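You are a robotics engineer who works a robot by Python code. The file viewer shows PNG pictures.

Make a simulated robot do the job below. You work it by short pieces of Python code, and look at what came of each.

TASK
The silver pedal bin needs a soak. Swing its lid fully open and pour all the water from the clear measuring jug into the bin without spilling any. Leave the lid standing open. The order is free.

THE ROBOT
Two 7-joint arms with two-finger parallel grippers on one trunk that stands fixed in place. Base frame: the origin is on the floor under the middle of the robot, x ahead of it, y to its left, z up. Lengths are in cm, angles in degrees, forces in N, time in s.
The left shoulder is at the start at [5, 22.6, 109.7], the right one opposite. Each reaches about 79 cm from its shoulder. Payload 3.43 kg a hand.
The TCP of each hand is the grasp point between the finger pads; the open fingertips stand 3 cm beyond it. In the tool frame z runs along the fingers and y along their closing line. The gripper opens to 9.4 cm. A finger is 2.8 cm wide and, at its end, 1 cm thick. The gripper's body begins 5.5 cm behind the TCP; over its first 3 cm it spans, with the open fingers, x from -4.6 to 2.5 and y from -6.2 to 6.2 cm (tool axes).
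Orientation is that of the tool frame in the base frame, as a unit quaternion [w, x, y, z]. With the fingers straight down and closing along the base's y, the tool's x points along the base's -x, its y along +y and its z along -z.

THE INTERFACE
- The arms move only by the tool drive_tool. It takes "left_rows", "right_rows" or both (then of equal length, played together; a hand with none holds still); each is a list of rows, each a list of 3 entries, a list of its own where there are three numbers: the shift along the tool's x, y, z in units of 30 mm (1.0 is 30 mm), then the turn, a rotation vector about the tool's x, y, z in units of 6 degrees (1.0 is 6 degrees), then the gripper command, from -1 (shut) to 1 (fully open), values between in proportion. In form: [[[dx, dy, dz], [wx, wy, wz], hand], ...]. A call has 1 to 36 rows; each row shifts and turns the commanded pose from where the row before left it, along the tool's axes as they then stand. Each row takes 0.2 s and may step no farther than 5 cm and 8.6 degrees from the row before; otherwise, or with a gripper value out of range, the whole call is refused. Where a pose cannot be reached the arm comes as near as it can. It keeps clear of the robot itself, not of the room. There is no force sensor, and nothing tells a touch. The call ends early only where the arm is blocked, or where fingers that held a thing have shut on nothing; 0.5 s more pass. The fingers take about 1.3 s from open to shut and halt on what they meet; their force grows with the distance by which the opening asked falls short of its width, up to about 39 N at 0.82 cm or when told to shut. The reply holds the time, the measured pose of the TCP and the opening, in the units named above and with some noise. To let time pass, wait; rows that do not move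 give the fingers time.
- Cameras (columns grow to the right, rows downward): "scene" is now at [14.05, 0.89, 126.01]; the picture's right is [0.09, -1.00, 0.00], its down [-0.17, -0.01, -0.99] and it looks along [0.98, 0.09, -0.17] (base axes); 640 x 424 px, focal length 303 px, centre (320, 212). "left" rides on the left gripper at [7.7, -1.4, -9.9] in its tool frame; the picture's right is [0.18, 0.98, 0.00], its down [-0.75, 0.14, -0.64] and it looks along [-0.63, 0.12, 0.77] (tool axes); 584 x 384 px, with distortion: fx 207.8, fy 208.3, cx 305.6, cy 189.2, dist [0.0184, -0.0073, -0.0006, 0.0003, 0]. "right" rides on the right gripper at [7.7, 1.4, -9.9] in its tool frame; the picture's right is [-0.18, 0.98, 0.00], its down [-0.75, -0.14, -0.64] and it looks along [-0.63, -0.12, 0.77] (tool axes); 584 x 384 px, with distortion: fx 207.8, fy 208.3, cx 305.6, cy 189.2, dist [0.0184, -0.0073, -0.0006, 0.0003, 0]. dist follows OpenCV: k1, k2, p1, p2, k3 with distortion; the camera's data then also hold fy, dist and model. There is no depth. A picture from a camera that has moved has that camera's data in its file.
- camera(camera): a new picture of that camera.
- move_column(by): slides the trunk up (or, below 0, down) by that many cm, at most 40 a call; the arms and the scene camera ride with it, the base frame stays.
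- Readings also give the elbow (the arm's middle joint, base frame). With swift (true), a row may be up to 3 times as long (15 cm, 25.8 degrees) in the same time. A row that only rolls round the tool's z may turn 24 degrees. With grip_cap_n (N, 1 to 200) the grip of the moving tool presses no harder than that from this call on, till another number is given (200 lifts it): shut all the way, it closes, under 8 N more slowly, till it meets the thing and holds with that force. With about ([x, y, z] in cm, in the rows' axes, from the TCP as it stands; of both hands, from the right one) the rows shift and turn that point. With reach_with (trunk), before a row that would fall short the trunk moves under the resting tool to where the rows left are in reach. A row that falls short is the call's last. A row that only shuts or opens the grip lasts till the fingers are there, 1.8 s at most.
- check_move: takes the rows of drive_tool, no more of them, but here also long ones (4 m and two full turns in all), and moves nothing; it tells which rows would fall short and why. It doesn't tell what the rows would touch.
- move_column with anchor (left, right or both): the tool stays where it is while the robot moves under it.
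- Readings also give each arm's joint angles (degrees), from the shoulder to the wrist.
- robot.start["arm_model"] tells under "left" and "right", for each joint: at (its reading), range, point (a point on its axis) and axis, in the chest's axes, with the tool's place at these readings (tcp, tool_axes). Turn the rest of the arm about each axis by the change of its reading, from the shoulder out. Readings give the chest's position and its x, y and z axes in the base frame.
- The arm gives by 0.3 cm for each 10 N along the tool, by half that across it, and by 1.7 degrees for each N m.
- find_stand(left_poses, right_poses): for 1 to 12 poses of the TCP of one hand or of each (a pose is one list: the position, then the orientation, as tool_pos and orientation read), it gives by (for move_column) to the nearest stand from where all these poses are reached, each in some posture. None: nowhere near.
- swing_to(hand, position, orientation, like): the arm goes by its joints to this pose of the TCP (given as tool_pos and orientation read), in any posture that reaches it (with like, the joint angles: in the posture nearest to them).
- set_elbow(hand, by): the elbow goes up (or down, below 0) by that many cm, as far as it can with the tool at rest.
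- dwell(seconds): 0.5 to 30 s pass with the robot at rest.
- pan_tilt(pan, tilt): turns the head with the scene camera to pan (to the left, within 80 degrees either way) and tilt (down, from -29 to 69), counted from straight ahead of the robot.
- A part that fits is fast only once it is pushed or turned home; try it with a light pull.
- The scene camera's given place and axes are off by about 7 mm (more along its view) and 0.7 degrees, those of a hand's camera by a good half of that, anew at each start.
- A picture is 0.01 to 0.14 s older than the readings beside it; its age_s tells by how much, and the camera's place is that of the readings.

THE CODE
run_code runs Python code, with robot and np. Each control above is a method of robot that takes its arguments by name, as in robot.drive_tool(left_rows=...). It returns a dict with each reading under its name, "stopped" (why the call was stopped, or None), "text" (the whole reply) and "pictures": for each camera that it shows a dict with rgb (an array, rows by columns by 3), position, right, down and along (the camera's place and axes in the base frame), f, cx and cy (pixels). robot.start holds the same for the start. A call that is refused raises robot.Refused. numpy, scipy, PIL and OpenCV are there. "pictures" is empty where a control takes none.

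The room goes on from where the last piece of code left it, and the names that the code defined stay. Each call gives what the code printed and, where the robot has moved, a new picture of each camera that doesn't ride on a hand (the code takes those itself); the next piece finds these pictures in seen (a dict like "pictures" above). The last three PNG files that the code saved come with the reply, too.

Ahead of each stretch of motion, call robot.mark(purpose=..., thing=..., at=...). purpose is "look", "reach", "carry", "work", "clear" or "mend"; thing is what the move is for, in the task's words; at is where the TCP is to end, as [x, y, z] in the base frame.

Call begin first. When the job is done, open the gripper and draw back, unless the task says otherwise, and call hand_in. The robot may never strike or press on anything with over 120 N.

Request:
begin()

```text
The code runs in /workdir/runs/start0.
time_s: 0.0
left_tool_pos: [38.14, 22.49, 131.26]
left_orientation: [0.0, 0.0, 1.0, -0.001]
left_finger_gap: 9.42
left_joint angles: [162.5, 24.6, -133.8, 66.0, -32.9, 115.2, -151.6]
left_elbow: [14.71, 34.28, 136.19]
right_tool_pos: [48.28, -22.63, 129.12]
right_orientation: [0.001, 0.001, 1.0, -0.001]
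right_finger_gap: 9.41
right_joint angles: [147.0, 10.4, -146.7, 37.6, -28.1, 115.2, -168.1]
right_elbow: [22.77, -26.94, 134.19]
trunk travel left (down, up): [-12.4, 14.2]
chest position: [-0.04, 0.05, 109.77]
chest axes: [[1.0, 0.0, 0.0], [0.0, 1.0, 0.0], [0.0, 0.0, 1.0]]
head pan, tilt: [5.0, 9.7]
at 0 s; pictures: scene
```

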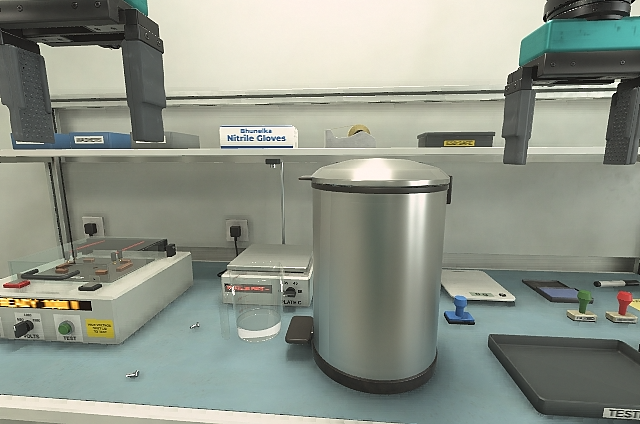

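```python
from PIL import Image
import cv2
print(robot.start.keys())
print(robot.start['arm_model'])
def save(p,name,scale=1,crop=None):
    im=Image.fromarray(p['rgb'])
    if crop: im=im.crop(crop)
    if scale!=1: im=im.resize((int(im.width*scale),int(im.height*scale)),Image.LANCZOS)
    im.save(name)
P={}
for c in ['scene','left','right']:
    r=robot.camera(camera=c)
    p=r['pictures'][c]; P[c]=p
    print({k:v for k,v in p.items() if k!='rgb'})
save(P['scene'],'s.png',3,(180,130,500,410))
save(P['left'],'l.png',2);save(P['right'],'r.png',2)
```

```text
dict_keys(['stopped', 'text', 'time_s', 'left_tool_pos', 'left_orientation', 'left_finger_gap', 'left_joint angles', 'left_elbow', 'right_tool_pos', 'right_orientation', 'right_finger_gap', 'right_joint angles', 'right_elbow', 'trunk travel left (down, up)', 'chest position', 'chest axes', 'head pan, tilt', 'pictures', 'arm_model'])
{'left': {'at': [162.53, 24.63, -133.77, 65.99, -32.91, 115.16, -151.63], 'range': [[-66.0, 170.0], [-23.0, 147.0], [-147.0, 147.0], [2.0, 144.0], [-164.0, 164.0], [-115.0, 115.0], [-172.0, 172.0]], 'point': [[5.0, 16.12, 0.0], [5.0, 22.56, 0.0], [7.49, 26.36, 7.9], [14.79, 33.91, 26.5], [22.17, 31.16, 32.02], [38.09, 22.56, 40.53], [38.09, 22.56, 35.03]], 'axis': [[0.0, -1.0, 0.0], [-0.9539, 0.0, 0.3002], [-0.2729, -0.4167, -0.8671], [0.6023, 0.6288, -0.4918], [-0.7963, 0.4301, -0.4253], [0.4752, 0.8799, 0.0], [-0.0002, 0.0001, 1.0]], 'slides': [False, False, False, False, False, False, False], 'tcp': [38.1, 22.56, 21.53], 'tool_axes': [[-1.0, 0.0001, -0.0002], [0.0001, 1.0, -0.0001], [0.0002, -0.0001, -1.0]]}, 'right': {'at': [147.0, 10.41, -146.68, 37.56, -28.09, 115.16, -168.1], 'range': [[-66.0, 170.0], [-23.0, 147.0], [-147.0, 147.0], [2.0, 144.0], [-164.0, 164.0], [-115.0, 115.0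], [-172.0, 172.0]], 'point': [[5.0, -16.12, 0.0], [5.0, -22.56, 0.0], [9.88, -24.21, 7.52], [22.78, -26.97, 24.32], [30.56, -26.29, 29.93], [48.25, -22.57, 38.47], [48.26, -22.57, 32.97]], 'axis': [[0.0, -1.0, 0.0], [0.8387, 0.0, -0.5446], [0.5357, -0.1806, 0.8249], [-0.3785, 0.8218, 0.4258], [0.8848, 0.1862, 0.4273], [-0.2059, 0.9786, 0.0], [0.0022, 0.0005, -1.0]], 'slides': [False, False, False, False, False, False, False], 'tcp': [48.29, -22.56, 19.47], 'tool_axes': [[-1.0, 0.0003, -0.0022], [0.0003, 1.0, 0.0005], [0.0022, 0.0005, -1.0]]}}
{'position': array([ 14.05,   0.89, 126.01]), 'right': array([ 0.088 , -0.9961,  0.    ]), 'down': array([-0.1673, -0.0148, -0.9858]), 'along': array([ 0.982 ,  0.0867, -0.168 ]), 'f': 302.9, 'cx': 320.0, 'cy': 212.0, 'age_s': 0.053}
{'position': array([ 30.33,  21.2 , 141.14]), 'right': array([-0.1853,  0.9827, -0.0011]), 'down': array([0.7535, 0.1429, 0.6417]), 'along': array([ 0.6308,  0.1181, -0.7669]), 'f': 207.8, 'cx': 305.6, 'cy': 189.2, 'fy': 208.3, 'dist': array([ 0.0184, -0.0073, -0.0006,  0.0003,  0.    ]), 'model': 'radial', 'age_s': 0.033}
{'position': array([ 40.6 , -21.18, 139.17]), 'right': array([0.1837, 0.983 , 0.0015]), 'down': array([ 0.7518, -0.1415,  0.6439]), 'along': array([ 0.6332, -0.1171, -0.765 ]), 'f': 207.8, 'cx': 305.6, 'cy': 189.2, 'fy': 208.3, 'dist': array([ 0.0184, -0.0073, -0.0006,  0.0003,  0.    ]), 'model': 'radial', 'age_s': 0.026}
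at 0 s; pictures: s.png, l.png, r.png
```

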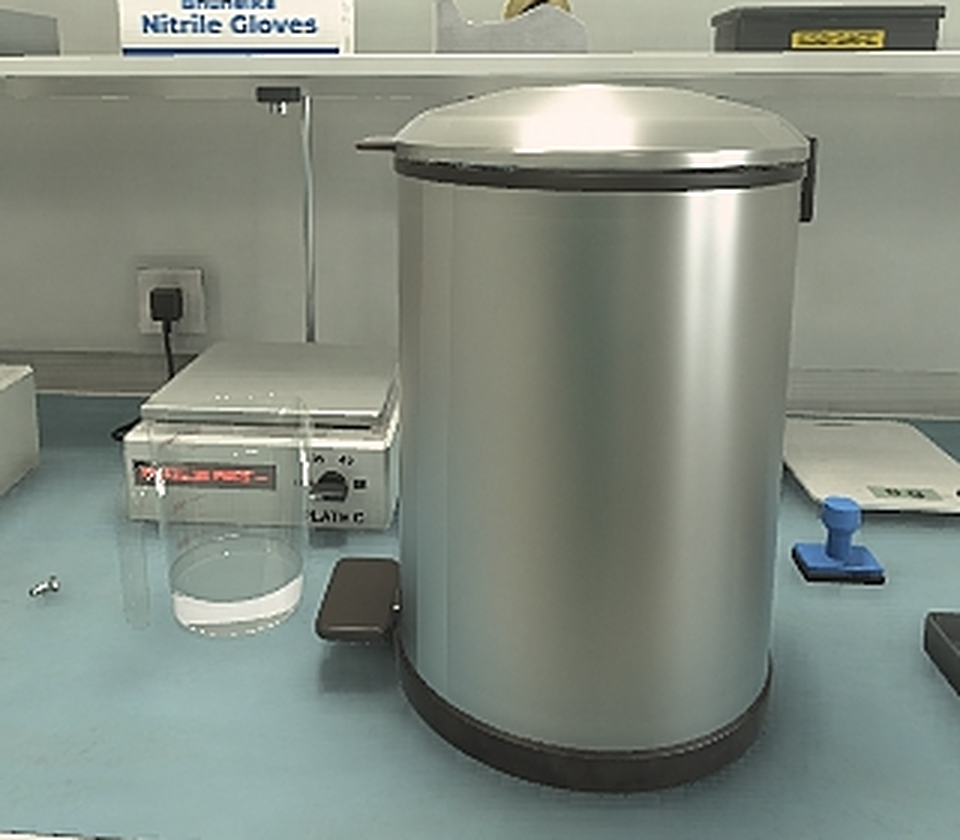

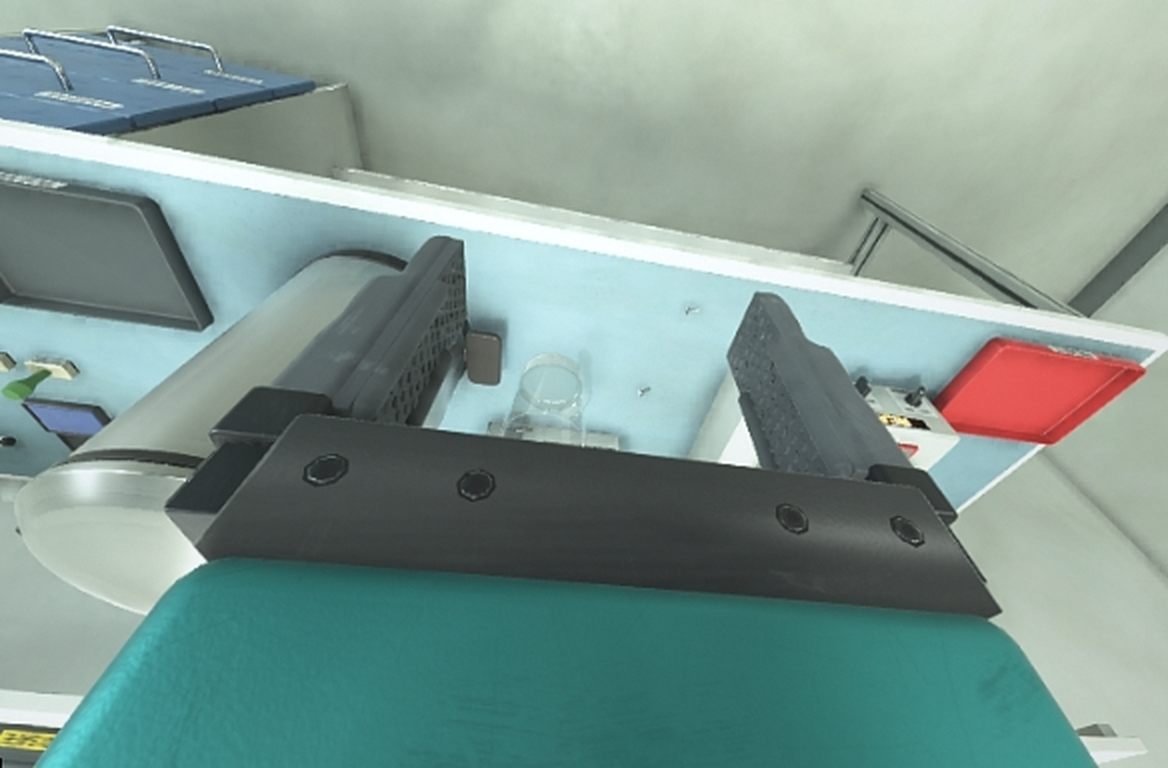

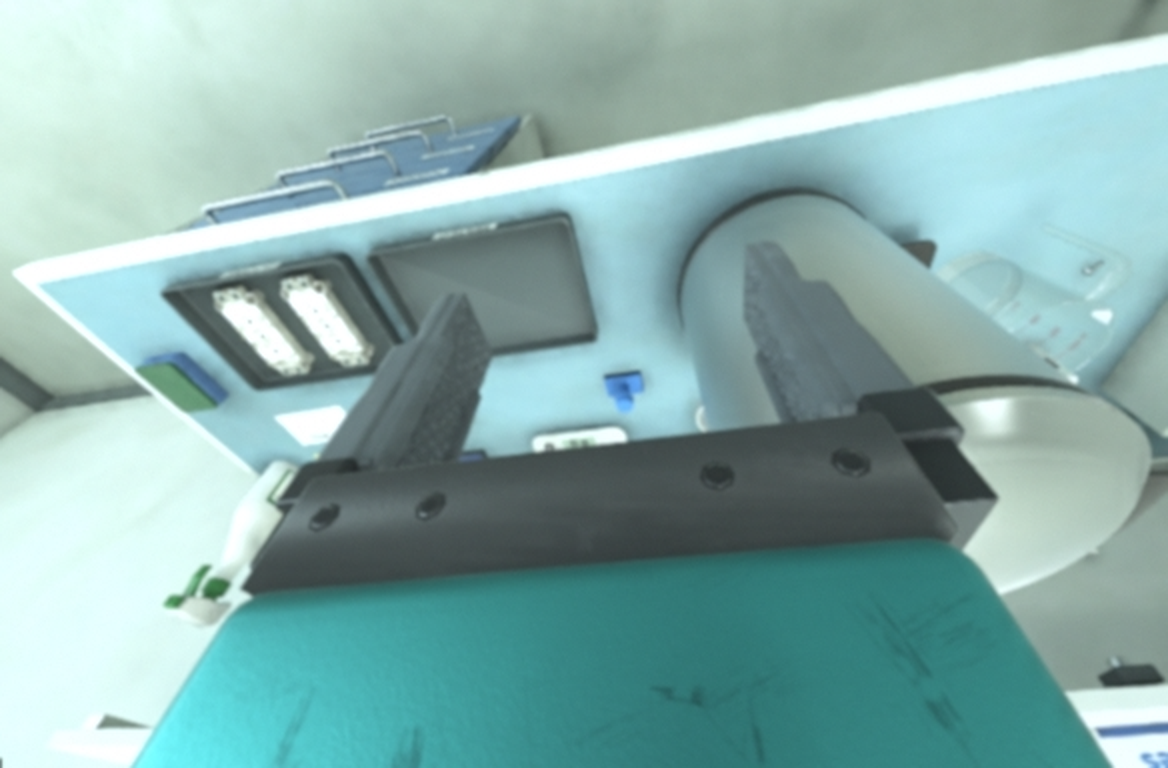

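```python
from scipy.spatial.transform import Rotation as Rot
from scipy.optimize import least_squares
np.set_printoptions(precision=2,suppress=True)
def ray(p,u,v):
    if 'dist' in p:
        K=np.array([[p['f'],0,p['cx']],[0,p['fy'],p['cy']],[0,0,1]])
        x,y=cv2.undistortPoints(np.array([[[u,v]]],float),K,np.array(p['dist'],float))[0,0]
    else: x,y=(u-p['cx'])/p['f'],(v-p['cy'])/p['f']
    d=x*p['right']+y*p['down']+p['along']
    return np.array(p['position'],float),d/np.linalg.norm(d)
def proj(p,X):
    X=np.atleast_2d(X)-p['position']
    c=np.stack([X@p['right'],X@p['down'],X@p['along']],1)
    if 'dist' in p:
        K=np.array([[p['f'],0,p['cx']],[0,p['fy'],p['cy']],[0,0,1]])
        return cv2.projectPoints(c,np.zeros(3),np.zeros(3),K,np.array(p['dist'],float))[0][:,0]
    return np.stack([c[:,0]/c[:,2]*p['f']+p['cx'],c[:,1]/c[:,2]*p['f']+p['cy']],1)
def tri(*obs):
    A=np.zeros((3,3));b=np.zeros(3);rs=[ray(*o) for o in obs]
    for o,d in rs:
        M=np.eye(3)-np.outer(d,d);A+=M;b+=M@o
    X=np.linalg.solve(A,b)
    return X,[float(np.round(np.linalg.norm(np.cross(X-o,d)),2)) for o,d in rs]
def onz(p,u,v,z):
    o,d=ray(p,u,v);return o+d*(z-o[2])/d[2]
S,L,R=P['scene'],P['left'],P['right']
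print(tri((S,133,374.5),(L,346,155.5)))
print(tri((S,195.5,326),(L,321.5,195.5),(R,546,133.5)))
print('stamp top',tri((S,460.5,298),(R,312.5,202)))
print('tray corner far left',tri((S,490,335),(R,297,169),(L,104,163.5)))
print('pedal',tri((S,286,340),(L,250,168)),tri((S,292,317),(L,249,191)))
save(S,'s.png',6,(200,240,340,370))
save(L,'l.png',6,(210,140,330,240));save(R,'r.png',6,(440,90,584,220))
```

```text
(array([59.1 , 38.4 , 88.42]), [0.16, 0.16])
(array([75.37, 35.07, 88.64]), [0.13, 0.11, 0.18])
stamp top (array([ 83.9, -26.7,  93.7]), [0.41, 0.41])
tray corner far left (array([ 73.23, -29.14,  90.78]), [0.6, 0.55, 0.08])
pedal (array([65.6 , 11.9 , 92.56]), [0.02, 0.02]) (array([73.62, 12.01, 93.02]), [0.21, 0.21])
at 0 s; pictures: s.png, l.png, r.png
```

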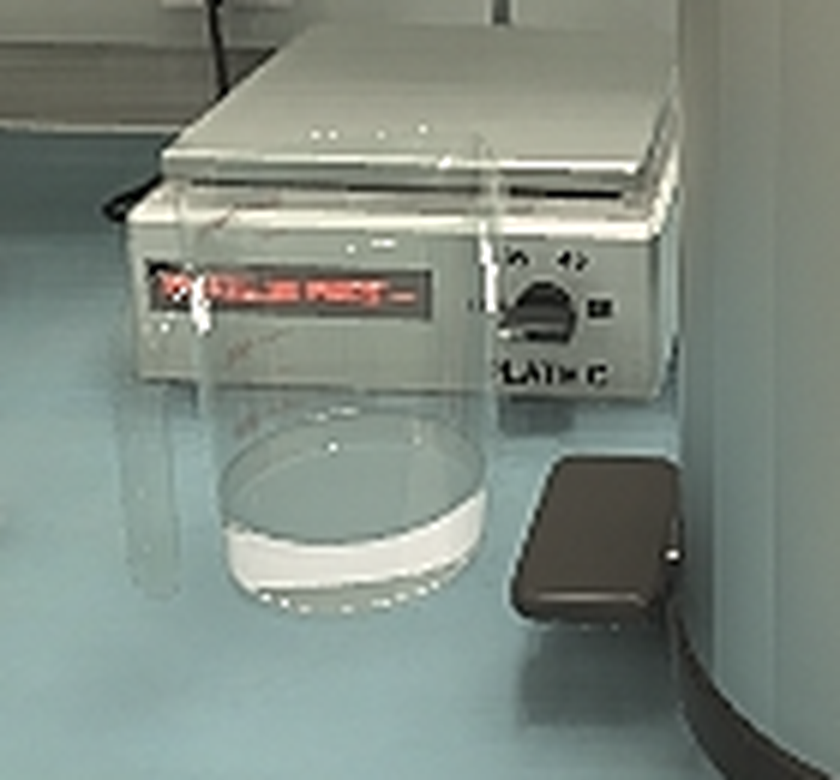

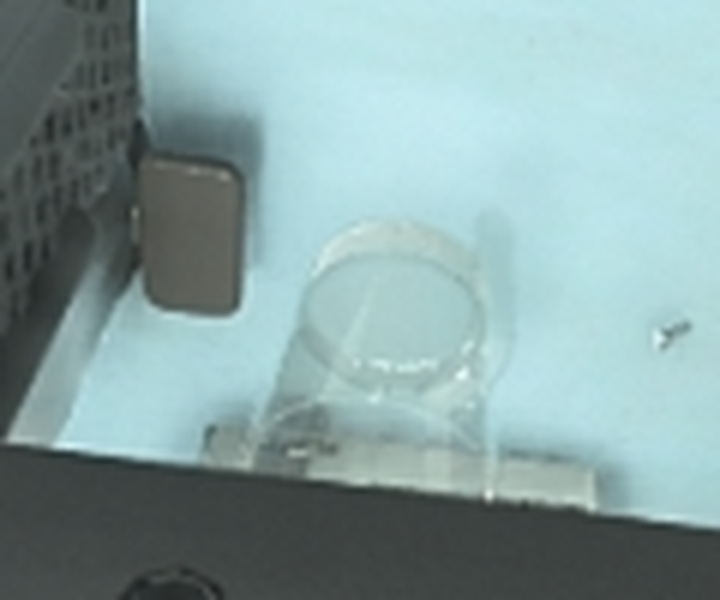

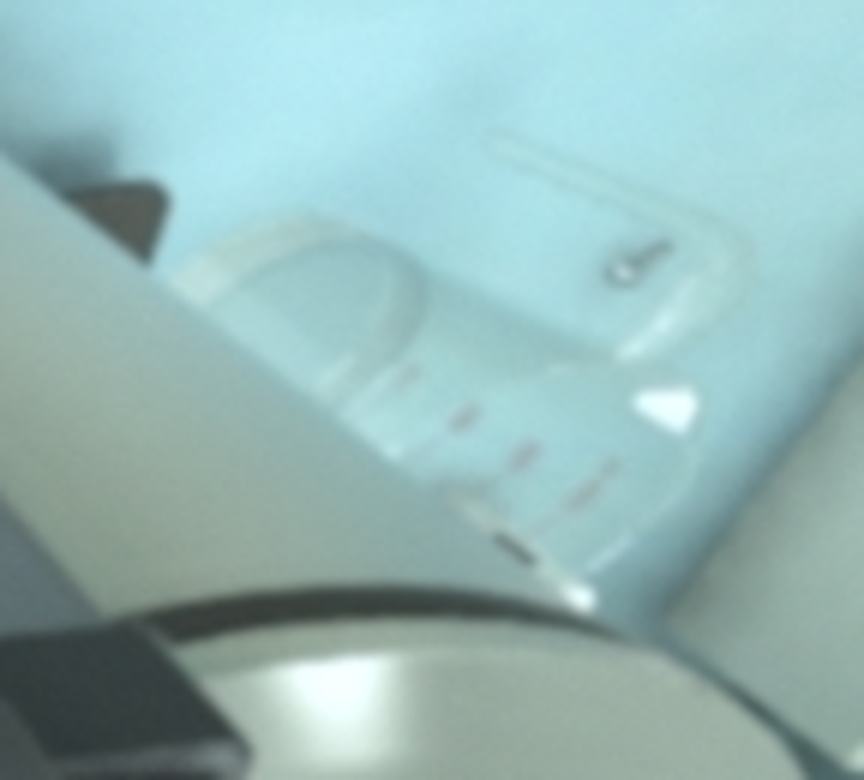

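```python
def avg(c,n=8):
    ps=[robot.camera(camera=c)['pictures'][c] for _ in range(n)]
    p=dict(ps[0]);p['rgb']=np.mean([q['rgb'].astype(float) for q in ps],0).round().astype(np.uint8)
    for k in ['position','right','down','along']: p[k]=np.mean([q[k] for q in ps],0)
    return p
S,L,R=avg('scene'),avg('left'),avg('right')
from PIL import ImageDraw
def view(p,name,crop=None,scale=2,pts=None,grid=10,enh=False):
    h,w=p['rgb'].shape[:2]
    if crop is None: crop=(0,0,w,h)
    a=p['rgb'][crop[1]:crop[3],crop[0]:crop[2]]
    a=cv2.resize(a,None,fx=scale,fy=scale,interpolation=cv2.INTER_CUBIC)
    if enh:
        f=a.astype(float);b=cv2.GaussianBlur(f,(0,0),scale*6);a=np.clip(128+(b-128)*0.5+(f-b)*enh,0,255).astype(np.uint8)
    im=Image.fromarray(a);d=ImageDraw.Draw(im)
    if grid:
        for u in range((crop[0]//grid+1)*grid,crop[2],grid):
            x=(u-crop[0]+.5)*scale;d.line([(x,0),(x,7)],fill=(255,0,0));d.text((x+1,8),str(u),fill=(255,0,0))
        for v in range((crop[1]//grid+1)*grid,crop[3],grid):
            y=(v-crop[1]+.5)*scale;d.line([(0,y),(7,y)],fill=(255,0,0));d.text((9,y-4),str(v),fill=(255,0,0))
    if pts is not None:
        for u,v in proj(p,pts):
            x=(u-crop[0]+.5)*scale;y=(v-crop[1]+.5)*scale
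            if abs(x)<1e4 and abs(y)<1e4: d.ellipse([x-1.2,y-1.2,x+1.2,y+1.2],fill=(255,0,255))
    im.save(name)
def circ(x,y,z,r,n=48):
    t=np.linspace(0,2*np.pi,n,endpoint=False);return np.stack([x+r*np.cos(t),y+r*np.sin(t),z+0*t],1)
view(S,'s.png',(285,145,465,225),6)
view(S,'s2.png',(205,245,305,355),9,enh=3)
view(R,'r.png',(440,90,584,310),4,enh=2)
for uv in [(376,394),(313,353),(437,360),(330,380),(420,386)]: print(onz(S,*uv,88.2))
```

```text
[58.69 -4.4  88.2 ]
[68.46  7.09 88.2 ]
[ 68.42 -16.88  88.2 ]
[61.24  3.3  88.2 ]
[ 61.16 -12.02  88.2 ]
at 0 s; pictures: s.png, s2.png, r.png
```

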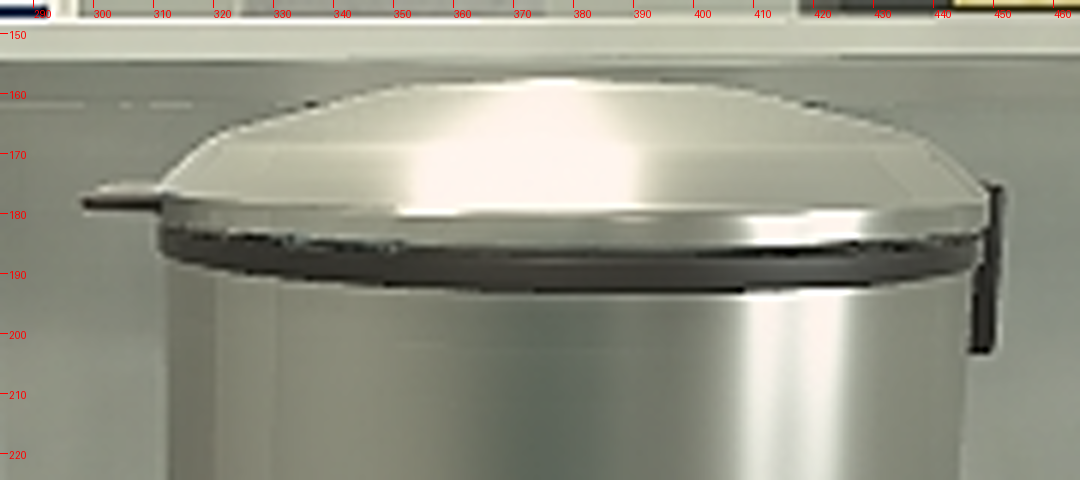

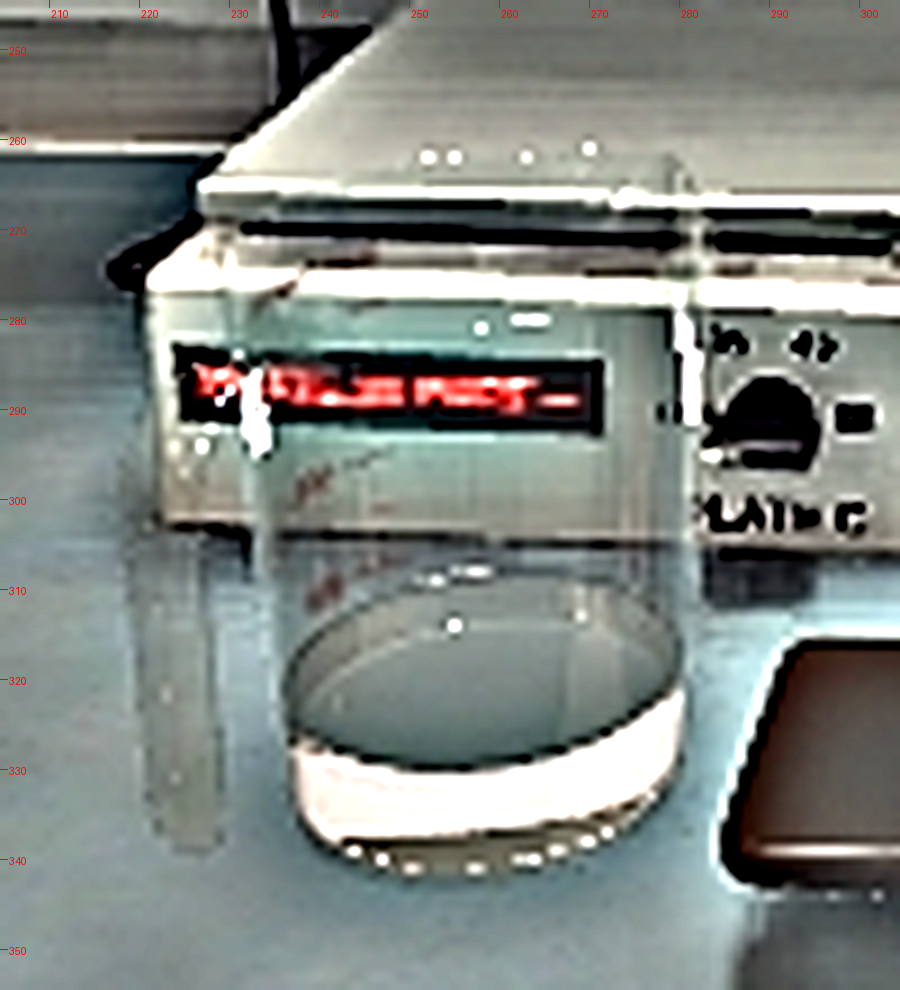

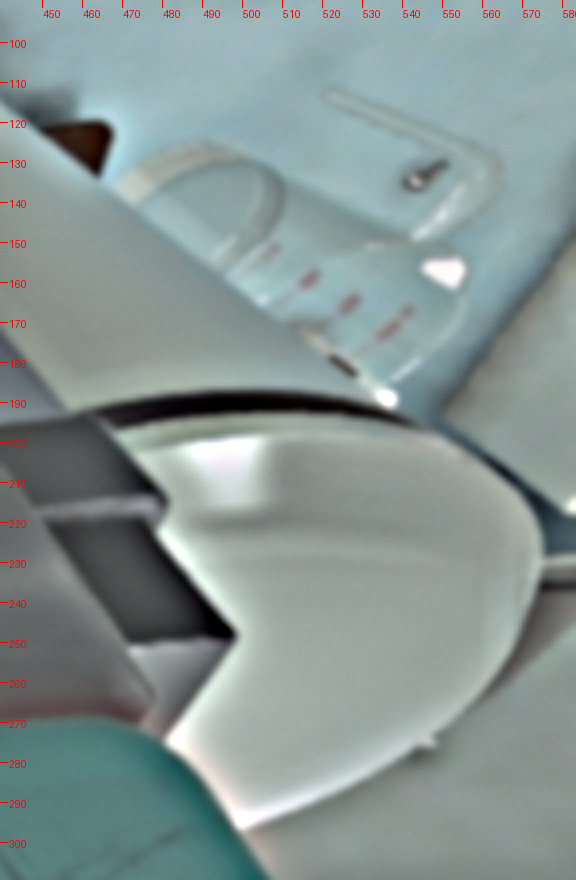

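```python
def fitcirc(obs,x0,fix=None):
    def res(q):
        q=list(q)
        if fix:
            for k,v in fix.items(): q[k]=v
        C=circ(*q,n=1440)
        out=[]
        for p,uvs in obs:
            pr=proj(p,C)
            for uv in uvs: out.append(np.min(np.linalg.norm(pr-np.array(uv),axis=1)))
        return out
    s=least_squares(res,x0,diff_step=1e-3);q=s.x
    if fix:
        for k,v in fix.items(): q[k]=v
    return q,np.round(s.fun,1)
print(fitcirc([(S,[(376,393.5),(313,353),(437,360),(330,380),(420,386)]),(R,[(395,94),(339,148),(355,114),(425,103)]),(L,[(175,124.5),(200,129.5)])],[70,-5,88.2,12],{2:88.2}))
print(fitcirc([(S,[(311,186.5),(330,190.5),(350,192),(385,193.3),(420,192.2),(440,190),(447,187.5)]),(R,[(460,192),(480,188.3),(505,186.7),(525,189)]),(L,[(40,226),(65,223.5),(95,227)])],[70,-5,121,12]))
print('jug water',fitcirc([(S,[(236,322),(254,330),(280,317),(260,308),(270,327),(243,312.5)]),(L,[(260.5,190),(275,182),(291,194),(276,205)]),(R,[(490,130),(510,140),(479,136)])],[70,20,90,4.5]))
print('handle low end',tri((S,225,338),(L,292,175.5),(R,521,113)))
view(L,'l.png',(240,160,320,235),12,enh=3)
view(S,'s.png',None,2,grid=50)
```

```text
(array([70.77, -4.81, 88.2 , 12.27]), array([1.3, 0.7, 0.2, 1.1, 1.4, 0.5, 0.8, 0.1, 0.1, 1.7, 0.1]))
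(array([ 71.46,  -5.13, 121.35,  12.68]), array([0.4, 0.4, 0.4, 0.5, 0.3, 1.2, 1.7, 0.5, 0.2, 0.2, 0.2, 1.9, 0.5,
       2.1]))
jug water (array([39.76, 27.03, 93.61, 32.42]), array([ 6.9, 12.3,  6.6, 10.4,  5.8,  3.3,  5.5,  7.3,  0.1, 14.4,  7.2,
        2. ,  0.6]))
handle low end (array([66.91, 24.08, 91.4 ]), [0.29, 0.17, 0.17])
at 0 s; pictures: l.png, s.png
```

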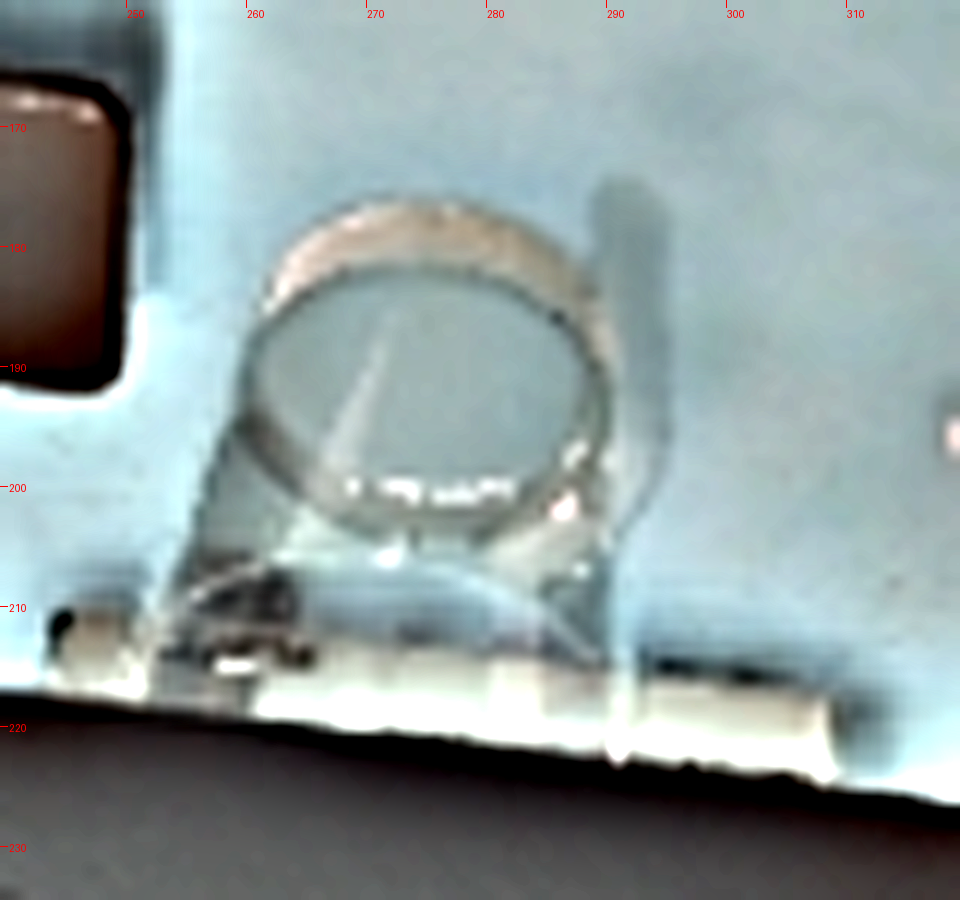

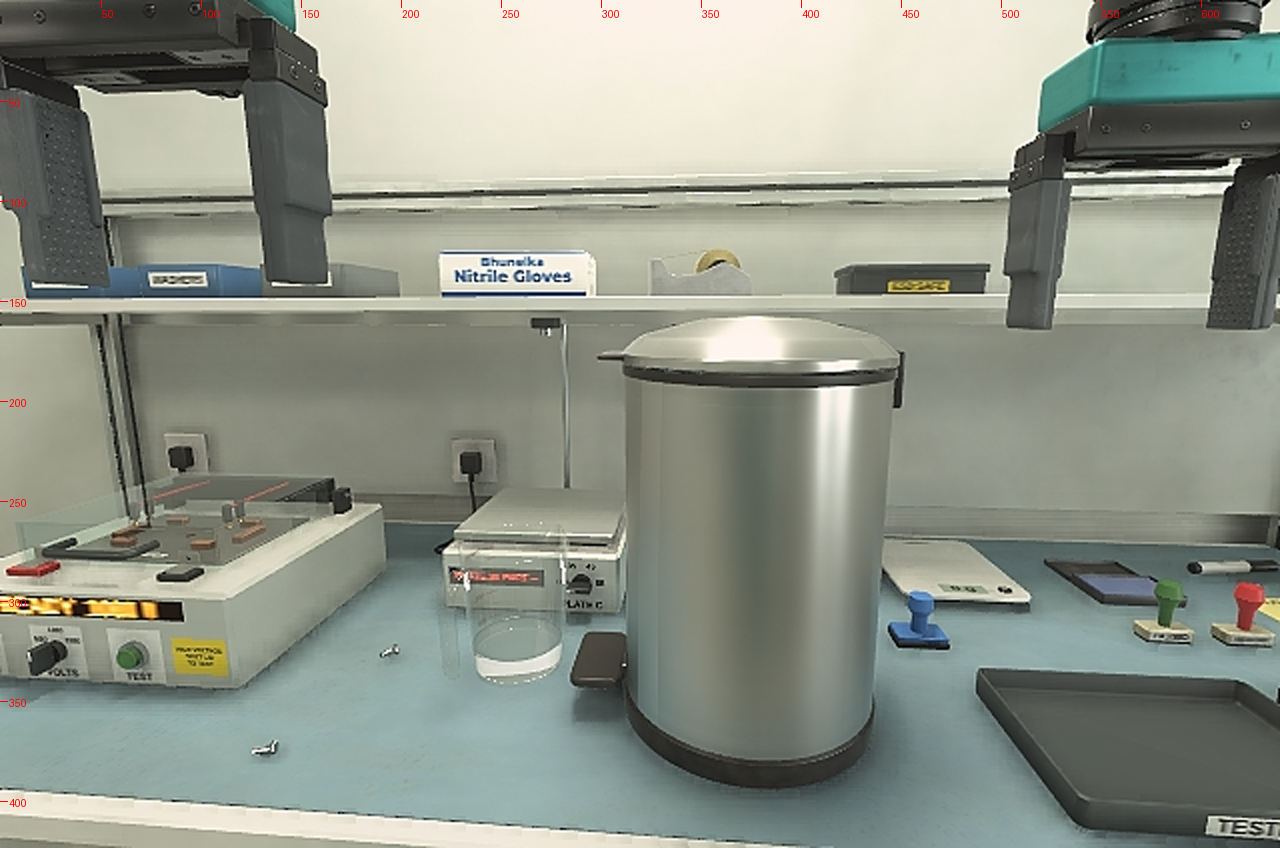

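```python
print(tri((S,258,319),(L,275,193.5)))
print('jug water',fitcirc([(S,[(236,322),(254,330),(280,317),(260,308),(270,327),(243,312.5)]),(L,[(260,191),(275,181.7),(290,194),(276,205)]),(R,[(490,130),(510,140),(479,136)])],[75,20,91,4.8]))
print('jug base',fitcirc([(S,[(243,339),(255,342),(268,340),(277,333)]),(L,[(275,176),(265,179.5),(285,179.5)]),(R,[(490,125),(475,130)])],[75,20,88.2,4.5],{2:88.2}))
print('jug rim',fitcirc([(S,[(252,262),(263,262),(270,261.5),(229,270),(282,268)]),(L,[(272,206),(255,210),(285,211.5)]),(R,[(555,166),(540,184)])],[75,20,102,5.2]))
print('handle top bend',tri((S,222,296),(L,292,199),(R,559,131)))
print('handle attach',tri((L,286,205),(R,545,149)))
print('tab',tri((S,298,178),(R,549,275.5)),tri((S,303,175.5),(R,546,277.5)))
for x in [68,70,71,72,74]:
    for uv in [(298,178.3),(449.5,176),(449.5,183),(449,203),(375,157.5)]:
        o,d=ray(S,*uv);print(o+d*(x-o[0])/d[0],end=' ')
    print()
print('hotplate front',onz(S,230,308,88.2),onz(S,295,312,88.2))
print('tester',onz(S,122,343,88.2),onz(S,192,284,88.2))
print('edge',onz(S,0,397,88.2),onz(S,300,420,88.2))
print('shelf', tri((S,600,150),(S,601,150)) if False else '')
```

```text
(array([74.37, 19.77, 91.72]), [0.16, 0.16])
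jug water (array([74.66, 19.78, 91.59,  4.75]), array([0.7, 0.3, 0.6, 0.2, 0.4, 0.5, 0.3, 0.1, 0.4, 0.6, 0.4, 1.1, 0.5]))
jug base (array([74.56, 19.72, 88.2 ,  3.96]), array([0.2, 1.4, 1. , 0.4, 0.8, 1.5, 0.6, 0.3, 0.1]))
jug rim (array([ 75.33,  20.17, 102.47,   5.79]), array([0.1, 0.4, 0.6, 0.8, 0.9, 0.6, 0.9, 0.9, 1.1, 1.3]))
handle top bend (array([ 67.6 ,  24.66, 100.19]), [0.23, 0.35, 0.14])
handle attach (array([ 70.66,  23.3 , 100.57]), [0.34, 0.34])
tab (array([ 79.81,  11.52, 122.22]), [0.0, 0.0]) (array([ 79.12,  10.31, 122.79]), [0.0, 0.0])
[ 68.     9.61 122.85] [ 68.   -16.62 123.37] [ 68.   -16.7  122.17] [ 68.   -16.86 118.71] [ 68.    -3.91 126.5 ] 
[ 70.     9.93 122.73] [ 70.   -17.27 123.27] [ 70.   -17.36 122.03] [ 70.   -17.52 118.43] [ 70.    -4.09 126.52] 
[ 71.    10.09 122.67] [ 71.   -17.6  123.22] [ 71.   -17.68 121.96] [ 71.   -17.85 118.3 ] [ 71.    -4.18 126.53] 
[ 72.    10.26 122.61] [ 72.   -17.92 123.18] [ 72.   -18.01 121.89] [ 72.   -18.18 118.16] [ 72.    -4.27 126.54] 
[ 74.    10.58 122.49] [ 74.   -18.57 123.08] [ 74.   -18.66 121.75] [ 74.   -18.84 117.89] [ 74.    -4.45 126.56] 
hotplate front [85.1  30.64 88.2 ] [84.51 13.46 88.2 ]
tester [68.26 47.42 88.2 ] [99.1  48.27 88.2 ]
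edge [52.68 56.37 88.2 ] [52.59  7.26 88.2 ]
shelf
at 0 s; pictures: none, as the robot has not moved
```

```python
pts=np.vstack([circ(71,-5,121.35,12.5),circ(71,-5,123,12.5),circ(71,-5,88.2,12.3),[[71,10,122.7],[69,10,122.7],[73,10,122.7],[71,-18,122.5]]])
print(proj(R,pts[-4:]),proj(L,pts[-4:]))
view(R,'r.png',(320,80,584,330),4,pts=pts,grid=20)
view(L,'l.png',(0,100,270,330),4,pts=pts,grid=20)
view(S,'s.png',(270,140,480,400),4,pts=pts,grid=20)
```

```text
[[575.34 247.49]
 [584.97 238.44]
 [566.48 255.75]
 [362.86 266.29]] [[205.01 282.87]
 [203.7  277.55]
 [206.24 287.85]
 [ 32.71 266.73]]
at 0 s; pictures: r.png, l.png, s.png
```

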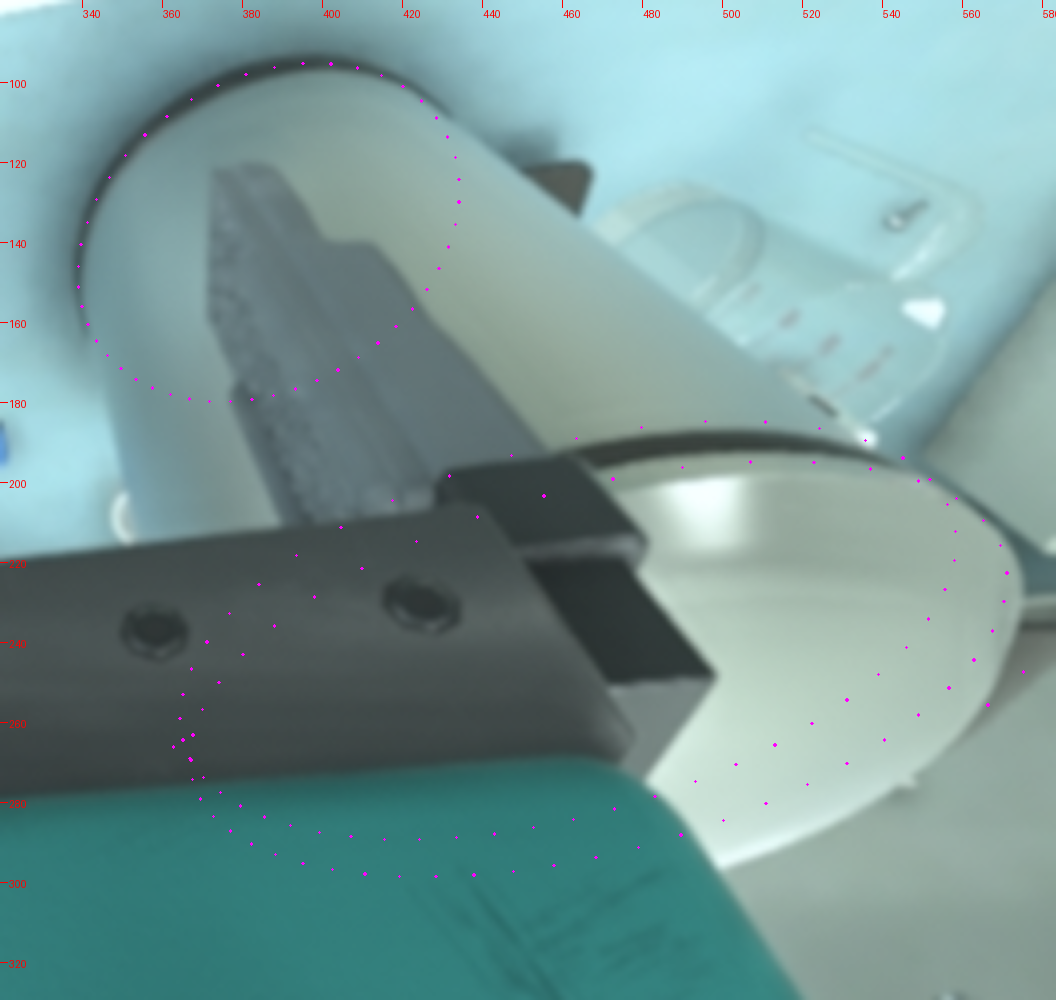

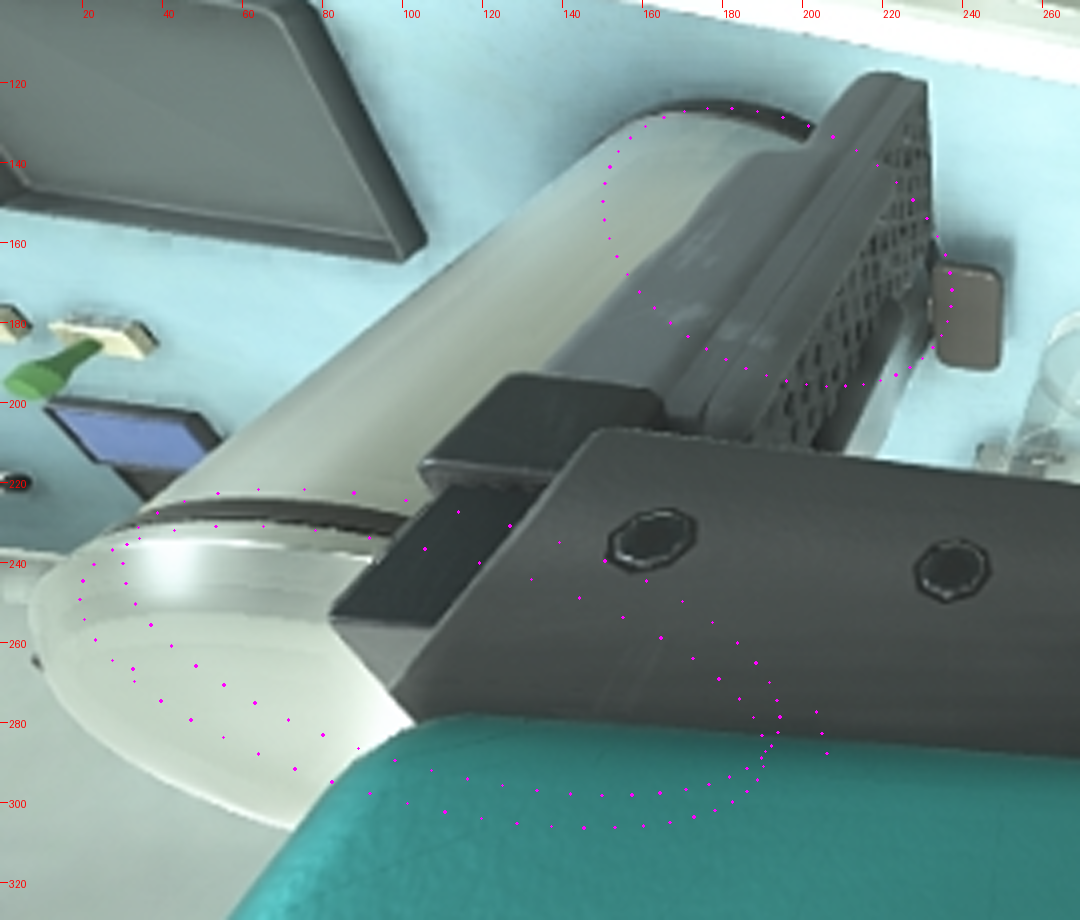

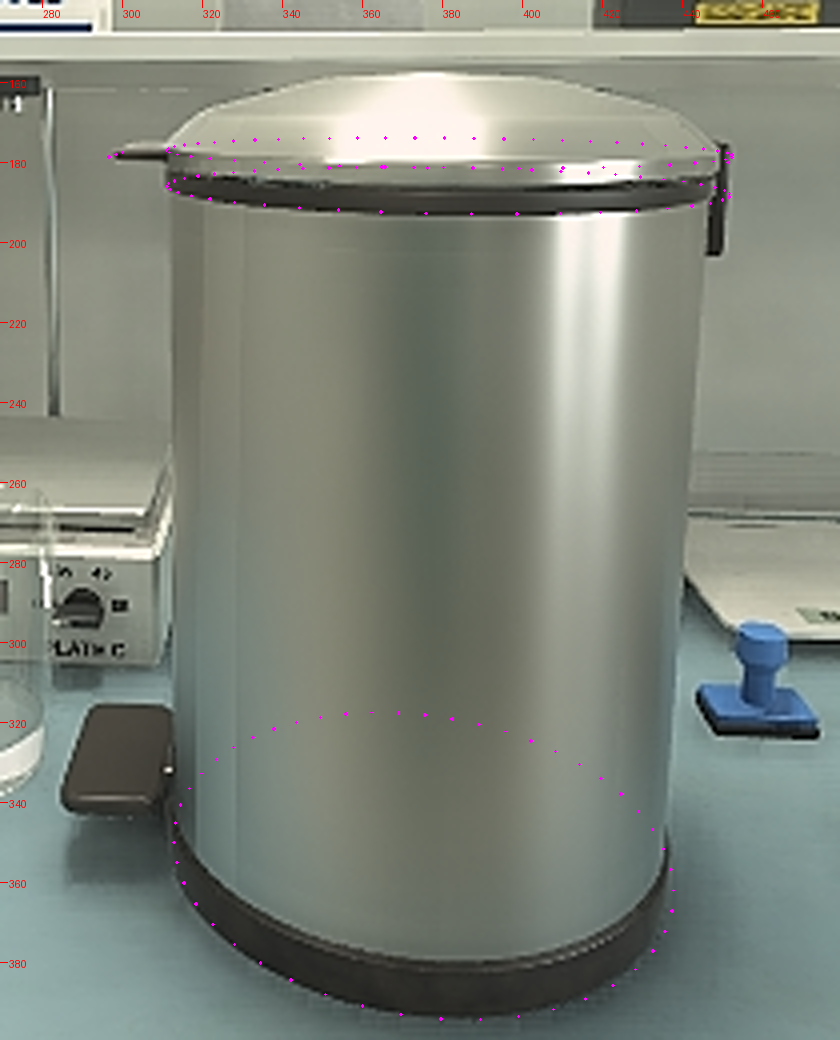

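```python
print('pedal edge',onz(L,250.3,169,92.7),onz(L,249.3,189,92.7),onz(S,285.7,338,92.7),onz(S,291.7,318,92.7))
print('pedal sides',onz(L,237,165.3,92.7),onz(L,246,166.3,92.7),onz(L,237,191.2,92.7),onz(L,246,192.2,92.7))
AM=robot.start['arm_model']
def fk(h,q,cz=109.77):
    m=AM[h];Rm=np.eye(3);t=np.zeros(3);pts=[];axs=[]
    for i in range(7):
        p=np.array(m['point'][i]);a=np.array(m['axis'][i]);a/=np.linalg.norm(a)
        pts.append(Rm@p+t);axs.append(Rm@a)
        Ri=Rot.from_rotvec(a*np.radians(q[i]-m['at'][i])).as_matrix()
        t=t+Rm@(p-Ri@p);Rm=Rm@Ri
    c=np.array([0,0,cz])
    return Rm@np.array(m['tcp'])+t+c,Rm@np.array(m['tool_axes']).T,np.array(pts)+c,np.array(axs)
def ik(h,p,Rm,q0,cz,w=0.003):
    lo,hi=np.array(AM[h]['range']).T
    q0=np.clip(q0,lo+.01,hi-.01)
    def res(q):
        a,b,_,_=fk(h,q,cz)
        return np.r_[a-p,Rot.from_matrix(b@Rm.T).as_rotvec()*30,w*(q-q0)]
    s=least_squares(res,q0,bounds=(lo,hi));return s.x,np.linalg.norm(s.fun[:6])
def ori(yaw,pitch,roll):
    # fingers along heading yaw, pitched down; roll 0 = camera on top
    B=np.array([[0,0,1],[0,-1,0],[1,0,0]],float).T
    return Rot.from_euler('ZYX',[yaw,pitch,roll],degrees=True).as_matrix()@B
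def quat(Rm):
    x,y,z,w=Rot.from_matrix(Rm).as_quat();return [float(w),float(x),float(y),float(z)]
def q2R(q): return Rot.from_quat([q[1],q[2],q[3],q[0]]).as_matrix()
for h in ['left','right']:
    a=fk(h,[0,0,0,0,0,0,0]);print(a[0],a[1],a[2],a[3])
rng=np.random.default_rng(0)
def sols(h,p,Rm,cz,n=14):
    lo,hi=np.array(AM[h]['range']).T
    for i in range(n):
        q,e=ik(h,np.array(p),Rm,rng.uniform(lo,hi) if i else np.array(AM[h]['at']),cz,0.001)
        if e<.2: print(q.round(0),fk(h,q,cz)[2][3])
print('tab');sols('right',[68,9.5,122.7],ori(-8,0,-90),120)
print('top');sols('right',[70,-20,149],ori(4,12,5),120)
print('jug');sols('left',[66.7,23.3,96.3],ori(58,20,0),120)
```

```text
pedal edge [65.82 12.03 92.7 ] [73.28 11.86 92.7 ] [66.05 12.03 92.7 ] [73.48 12.23 92.7 ]
pedal sides [65.26  8.4  92.7 ] [65.12 10.84 92.7 ] [74.87  8.18 92.7 ] [74.77 10.88 92.7 ]
[ 5.   22.56 30.99] [[-1.  0. -0.]
 [ 0.  1. -0.]
 [ 0. -0. -1.]] [[  5.    16.12 109.77]
 [  5.    22.56 109.77]
 [  5.    22.56 100.66]
 [  6.99  22.56  79.39]
 [  4.99  22.56  69.98]
 [  4.99  22.56  49.99]
 [  4.99  22.56  44.49]] [[ 0. -1.  0.]
 [ 1.  0.  0.]
 [ 0.  0.  1.]
 [ 0. -1.  0.]
 [-0.  0.  1.]
 [-0. -1.  0.]
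 [ 0.  0.  1.]]
[  5.01 -22.55  30.99] [[-1. -0.  0.]
 [-0.  1.  0.]
 [-0.  0. -1.]] [[  5.   -16.12 109.77]
 [  5.   -22.56 109.77]
 [  5.   -22.56 100.65]
 [  7.   -22.56  79.39]
 [  5.01 -22.56  69.98]
 [  5.01 -22.56  49.99]
 [  5.01 -22.56  44.49]] [[ 0. -1.  0.]
 [-1.  0. -0.]
 [-0.  0. -1.]
 [-0. -1. -0.]
 [-0.  0. -1.]
 [ 0. -1. -0.]
 [ 0.  0. -1.]]
tab
[ 115.  -23. -135.   48. -134.   61.   21.] [ 30.51  -9.4  130.15]
[ 83. -16. -69.  48. 164.  69. -13.] [ 33.5  -12.2  117.25]
[ 103.  -16. -108.   48.   21.  -69. -172.] [ 33.12 -12.38 125.7 ]
[ 103.  -16. -108.   48.   21.  -69. -172.] [ 33.12 -12.38 125.7 ]
[ 100.  -15. -103.   48. -164.   69.    5.] [ 33.43 -12.68 124.61]
[ 100.  -15. -103.   48. -164.   69.    5.] [ 33.43 -12.68 124.61]
[ 103.  -16. -108.   48.   21.  -69. -172.] [ 33.12 -12.38 125.7 ]
[ 72. -23. -45.  48. 141.  64. -25.] [ 31.56  -9.4  113.03]
[ 80. -18. -62.  48. -23. -68. 163.] [ 33.09 -11.57 115.84]
top
[107. -13.  30.  44. 158.  68.  -9.] [ 33.09 -16.96 130.32]
[106. -12.  28.  44. -20. -68. 172.] [ 33.21 -17.27 130.17]
[ 106.    9.  -28.   44.   26.  -67. -165.] [ 33.42 -26.42 130.22]
[ 143.   11. -147.   44.  -48.   30.   25.] [ 24.33 -27.16 143.07]
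[109. -16.  41.  44. 150.  66. -13.] [ 32.46 -15.6  131.16]
[ 105.    5.  -16.   44. -164.   69.   10.] [ 33.85 -24.51 129.55]
[124. -23.  87.  44. -65. -54. 155.] [ 28.77 -12.66 136.25]
[130. -22. 102.  44. -77. -49. 152.] [ 27.42 -12.83 138.15]
[106. -12.  28.  44. -20. -68. 172.] [ 33.21 -17.27 130.17]
[139. -18. 130.  44.  79.  39. -28.] [ 25.22 -14.61 141.33]
jug
[  74.    7.  -97.   44. -164.   91.  108.] [ 34.2   24.32 111.56]
[  74.    7.  -97.   44. -164.   91.  108.] [ 34.2   24.32 111.56]
[  83.    4. -121.   44. -140.   86.  117.] [ 35.1   22.95 115.44]
[ 50. -23.  19.  44.  84.  65.  78.] [ 27.94  11.28 103.47]
[ 59.   3. -56.  44. 157.  90.  92.] [ 31.72  22.67 105.41]
[ 58.   2. -50.  44. -29. -89. -90.] [ 31.35  22.11 104.76]
[ 69.   7. -83.  44.   3. -92. -77.] [ 33.47  24.31 109.37]
at 0 s; pictures: none, as the robot has not moved
```

```python
robot.mark(purpose='reach',thing='lid of the silver pedal bin',at=[48.3,-22.6,139.1])
st=robot.move_column(by=10);print(st['text'])
S2,L2,R2=avg('scene',5),avg('left',5),avg('right',5)
view(S2,'s.png',(280,190,470,280),6)
view(S2,'s2.png',(205,290,305,400),9,enh=2.5)
view(L2,'l.png',(220,120,330,230),9,enh=3)
```

```text
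time_s: 1.7
left_tool_pos: [38.09, 22.57, 141.09]
left_orientation: [0.0, 0.0, 1.0, -0.001]
left_finger_gap: 9.42
left_joint angles: [162.6, 24.7, -133.8, 66.2, -32.9, 115.0, -151.6]
left_elbow: [14.79, 34.4, 146.3]
right_tool_pos: [48.2, -22.62, 139.13]
right_orientation: [0.002, 0.001, 1.0, -0.001]
right_finger_gap: 9.41
right_joint angles: [147.1, 10.5, -146.6, 37.7, -28.1, 115.1, -168.1]
right_elbow: [22.98, -27.06, 143.97]
trunk travel left (down, up): [-22.4, 4.2]
chest position: [-0.02, -0.04, 119.54]
chest axes: [[1.0, 0.0, -0.0002], [0.0, 1.0, -0.0001], [0.0002, 0.0001, 1.0]]
head pan, tilt: [5.0, 9.7]
at 2 s; pictures: scene, s.png, s2.png, l.png
```

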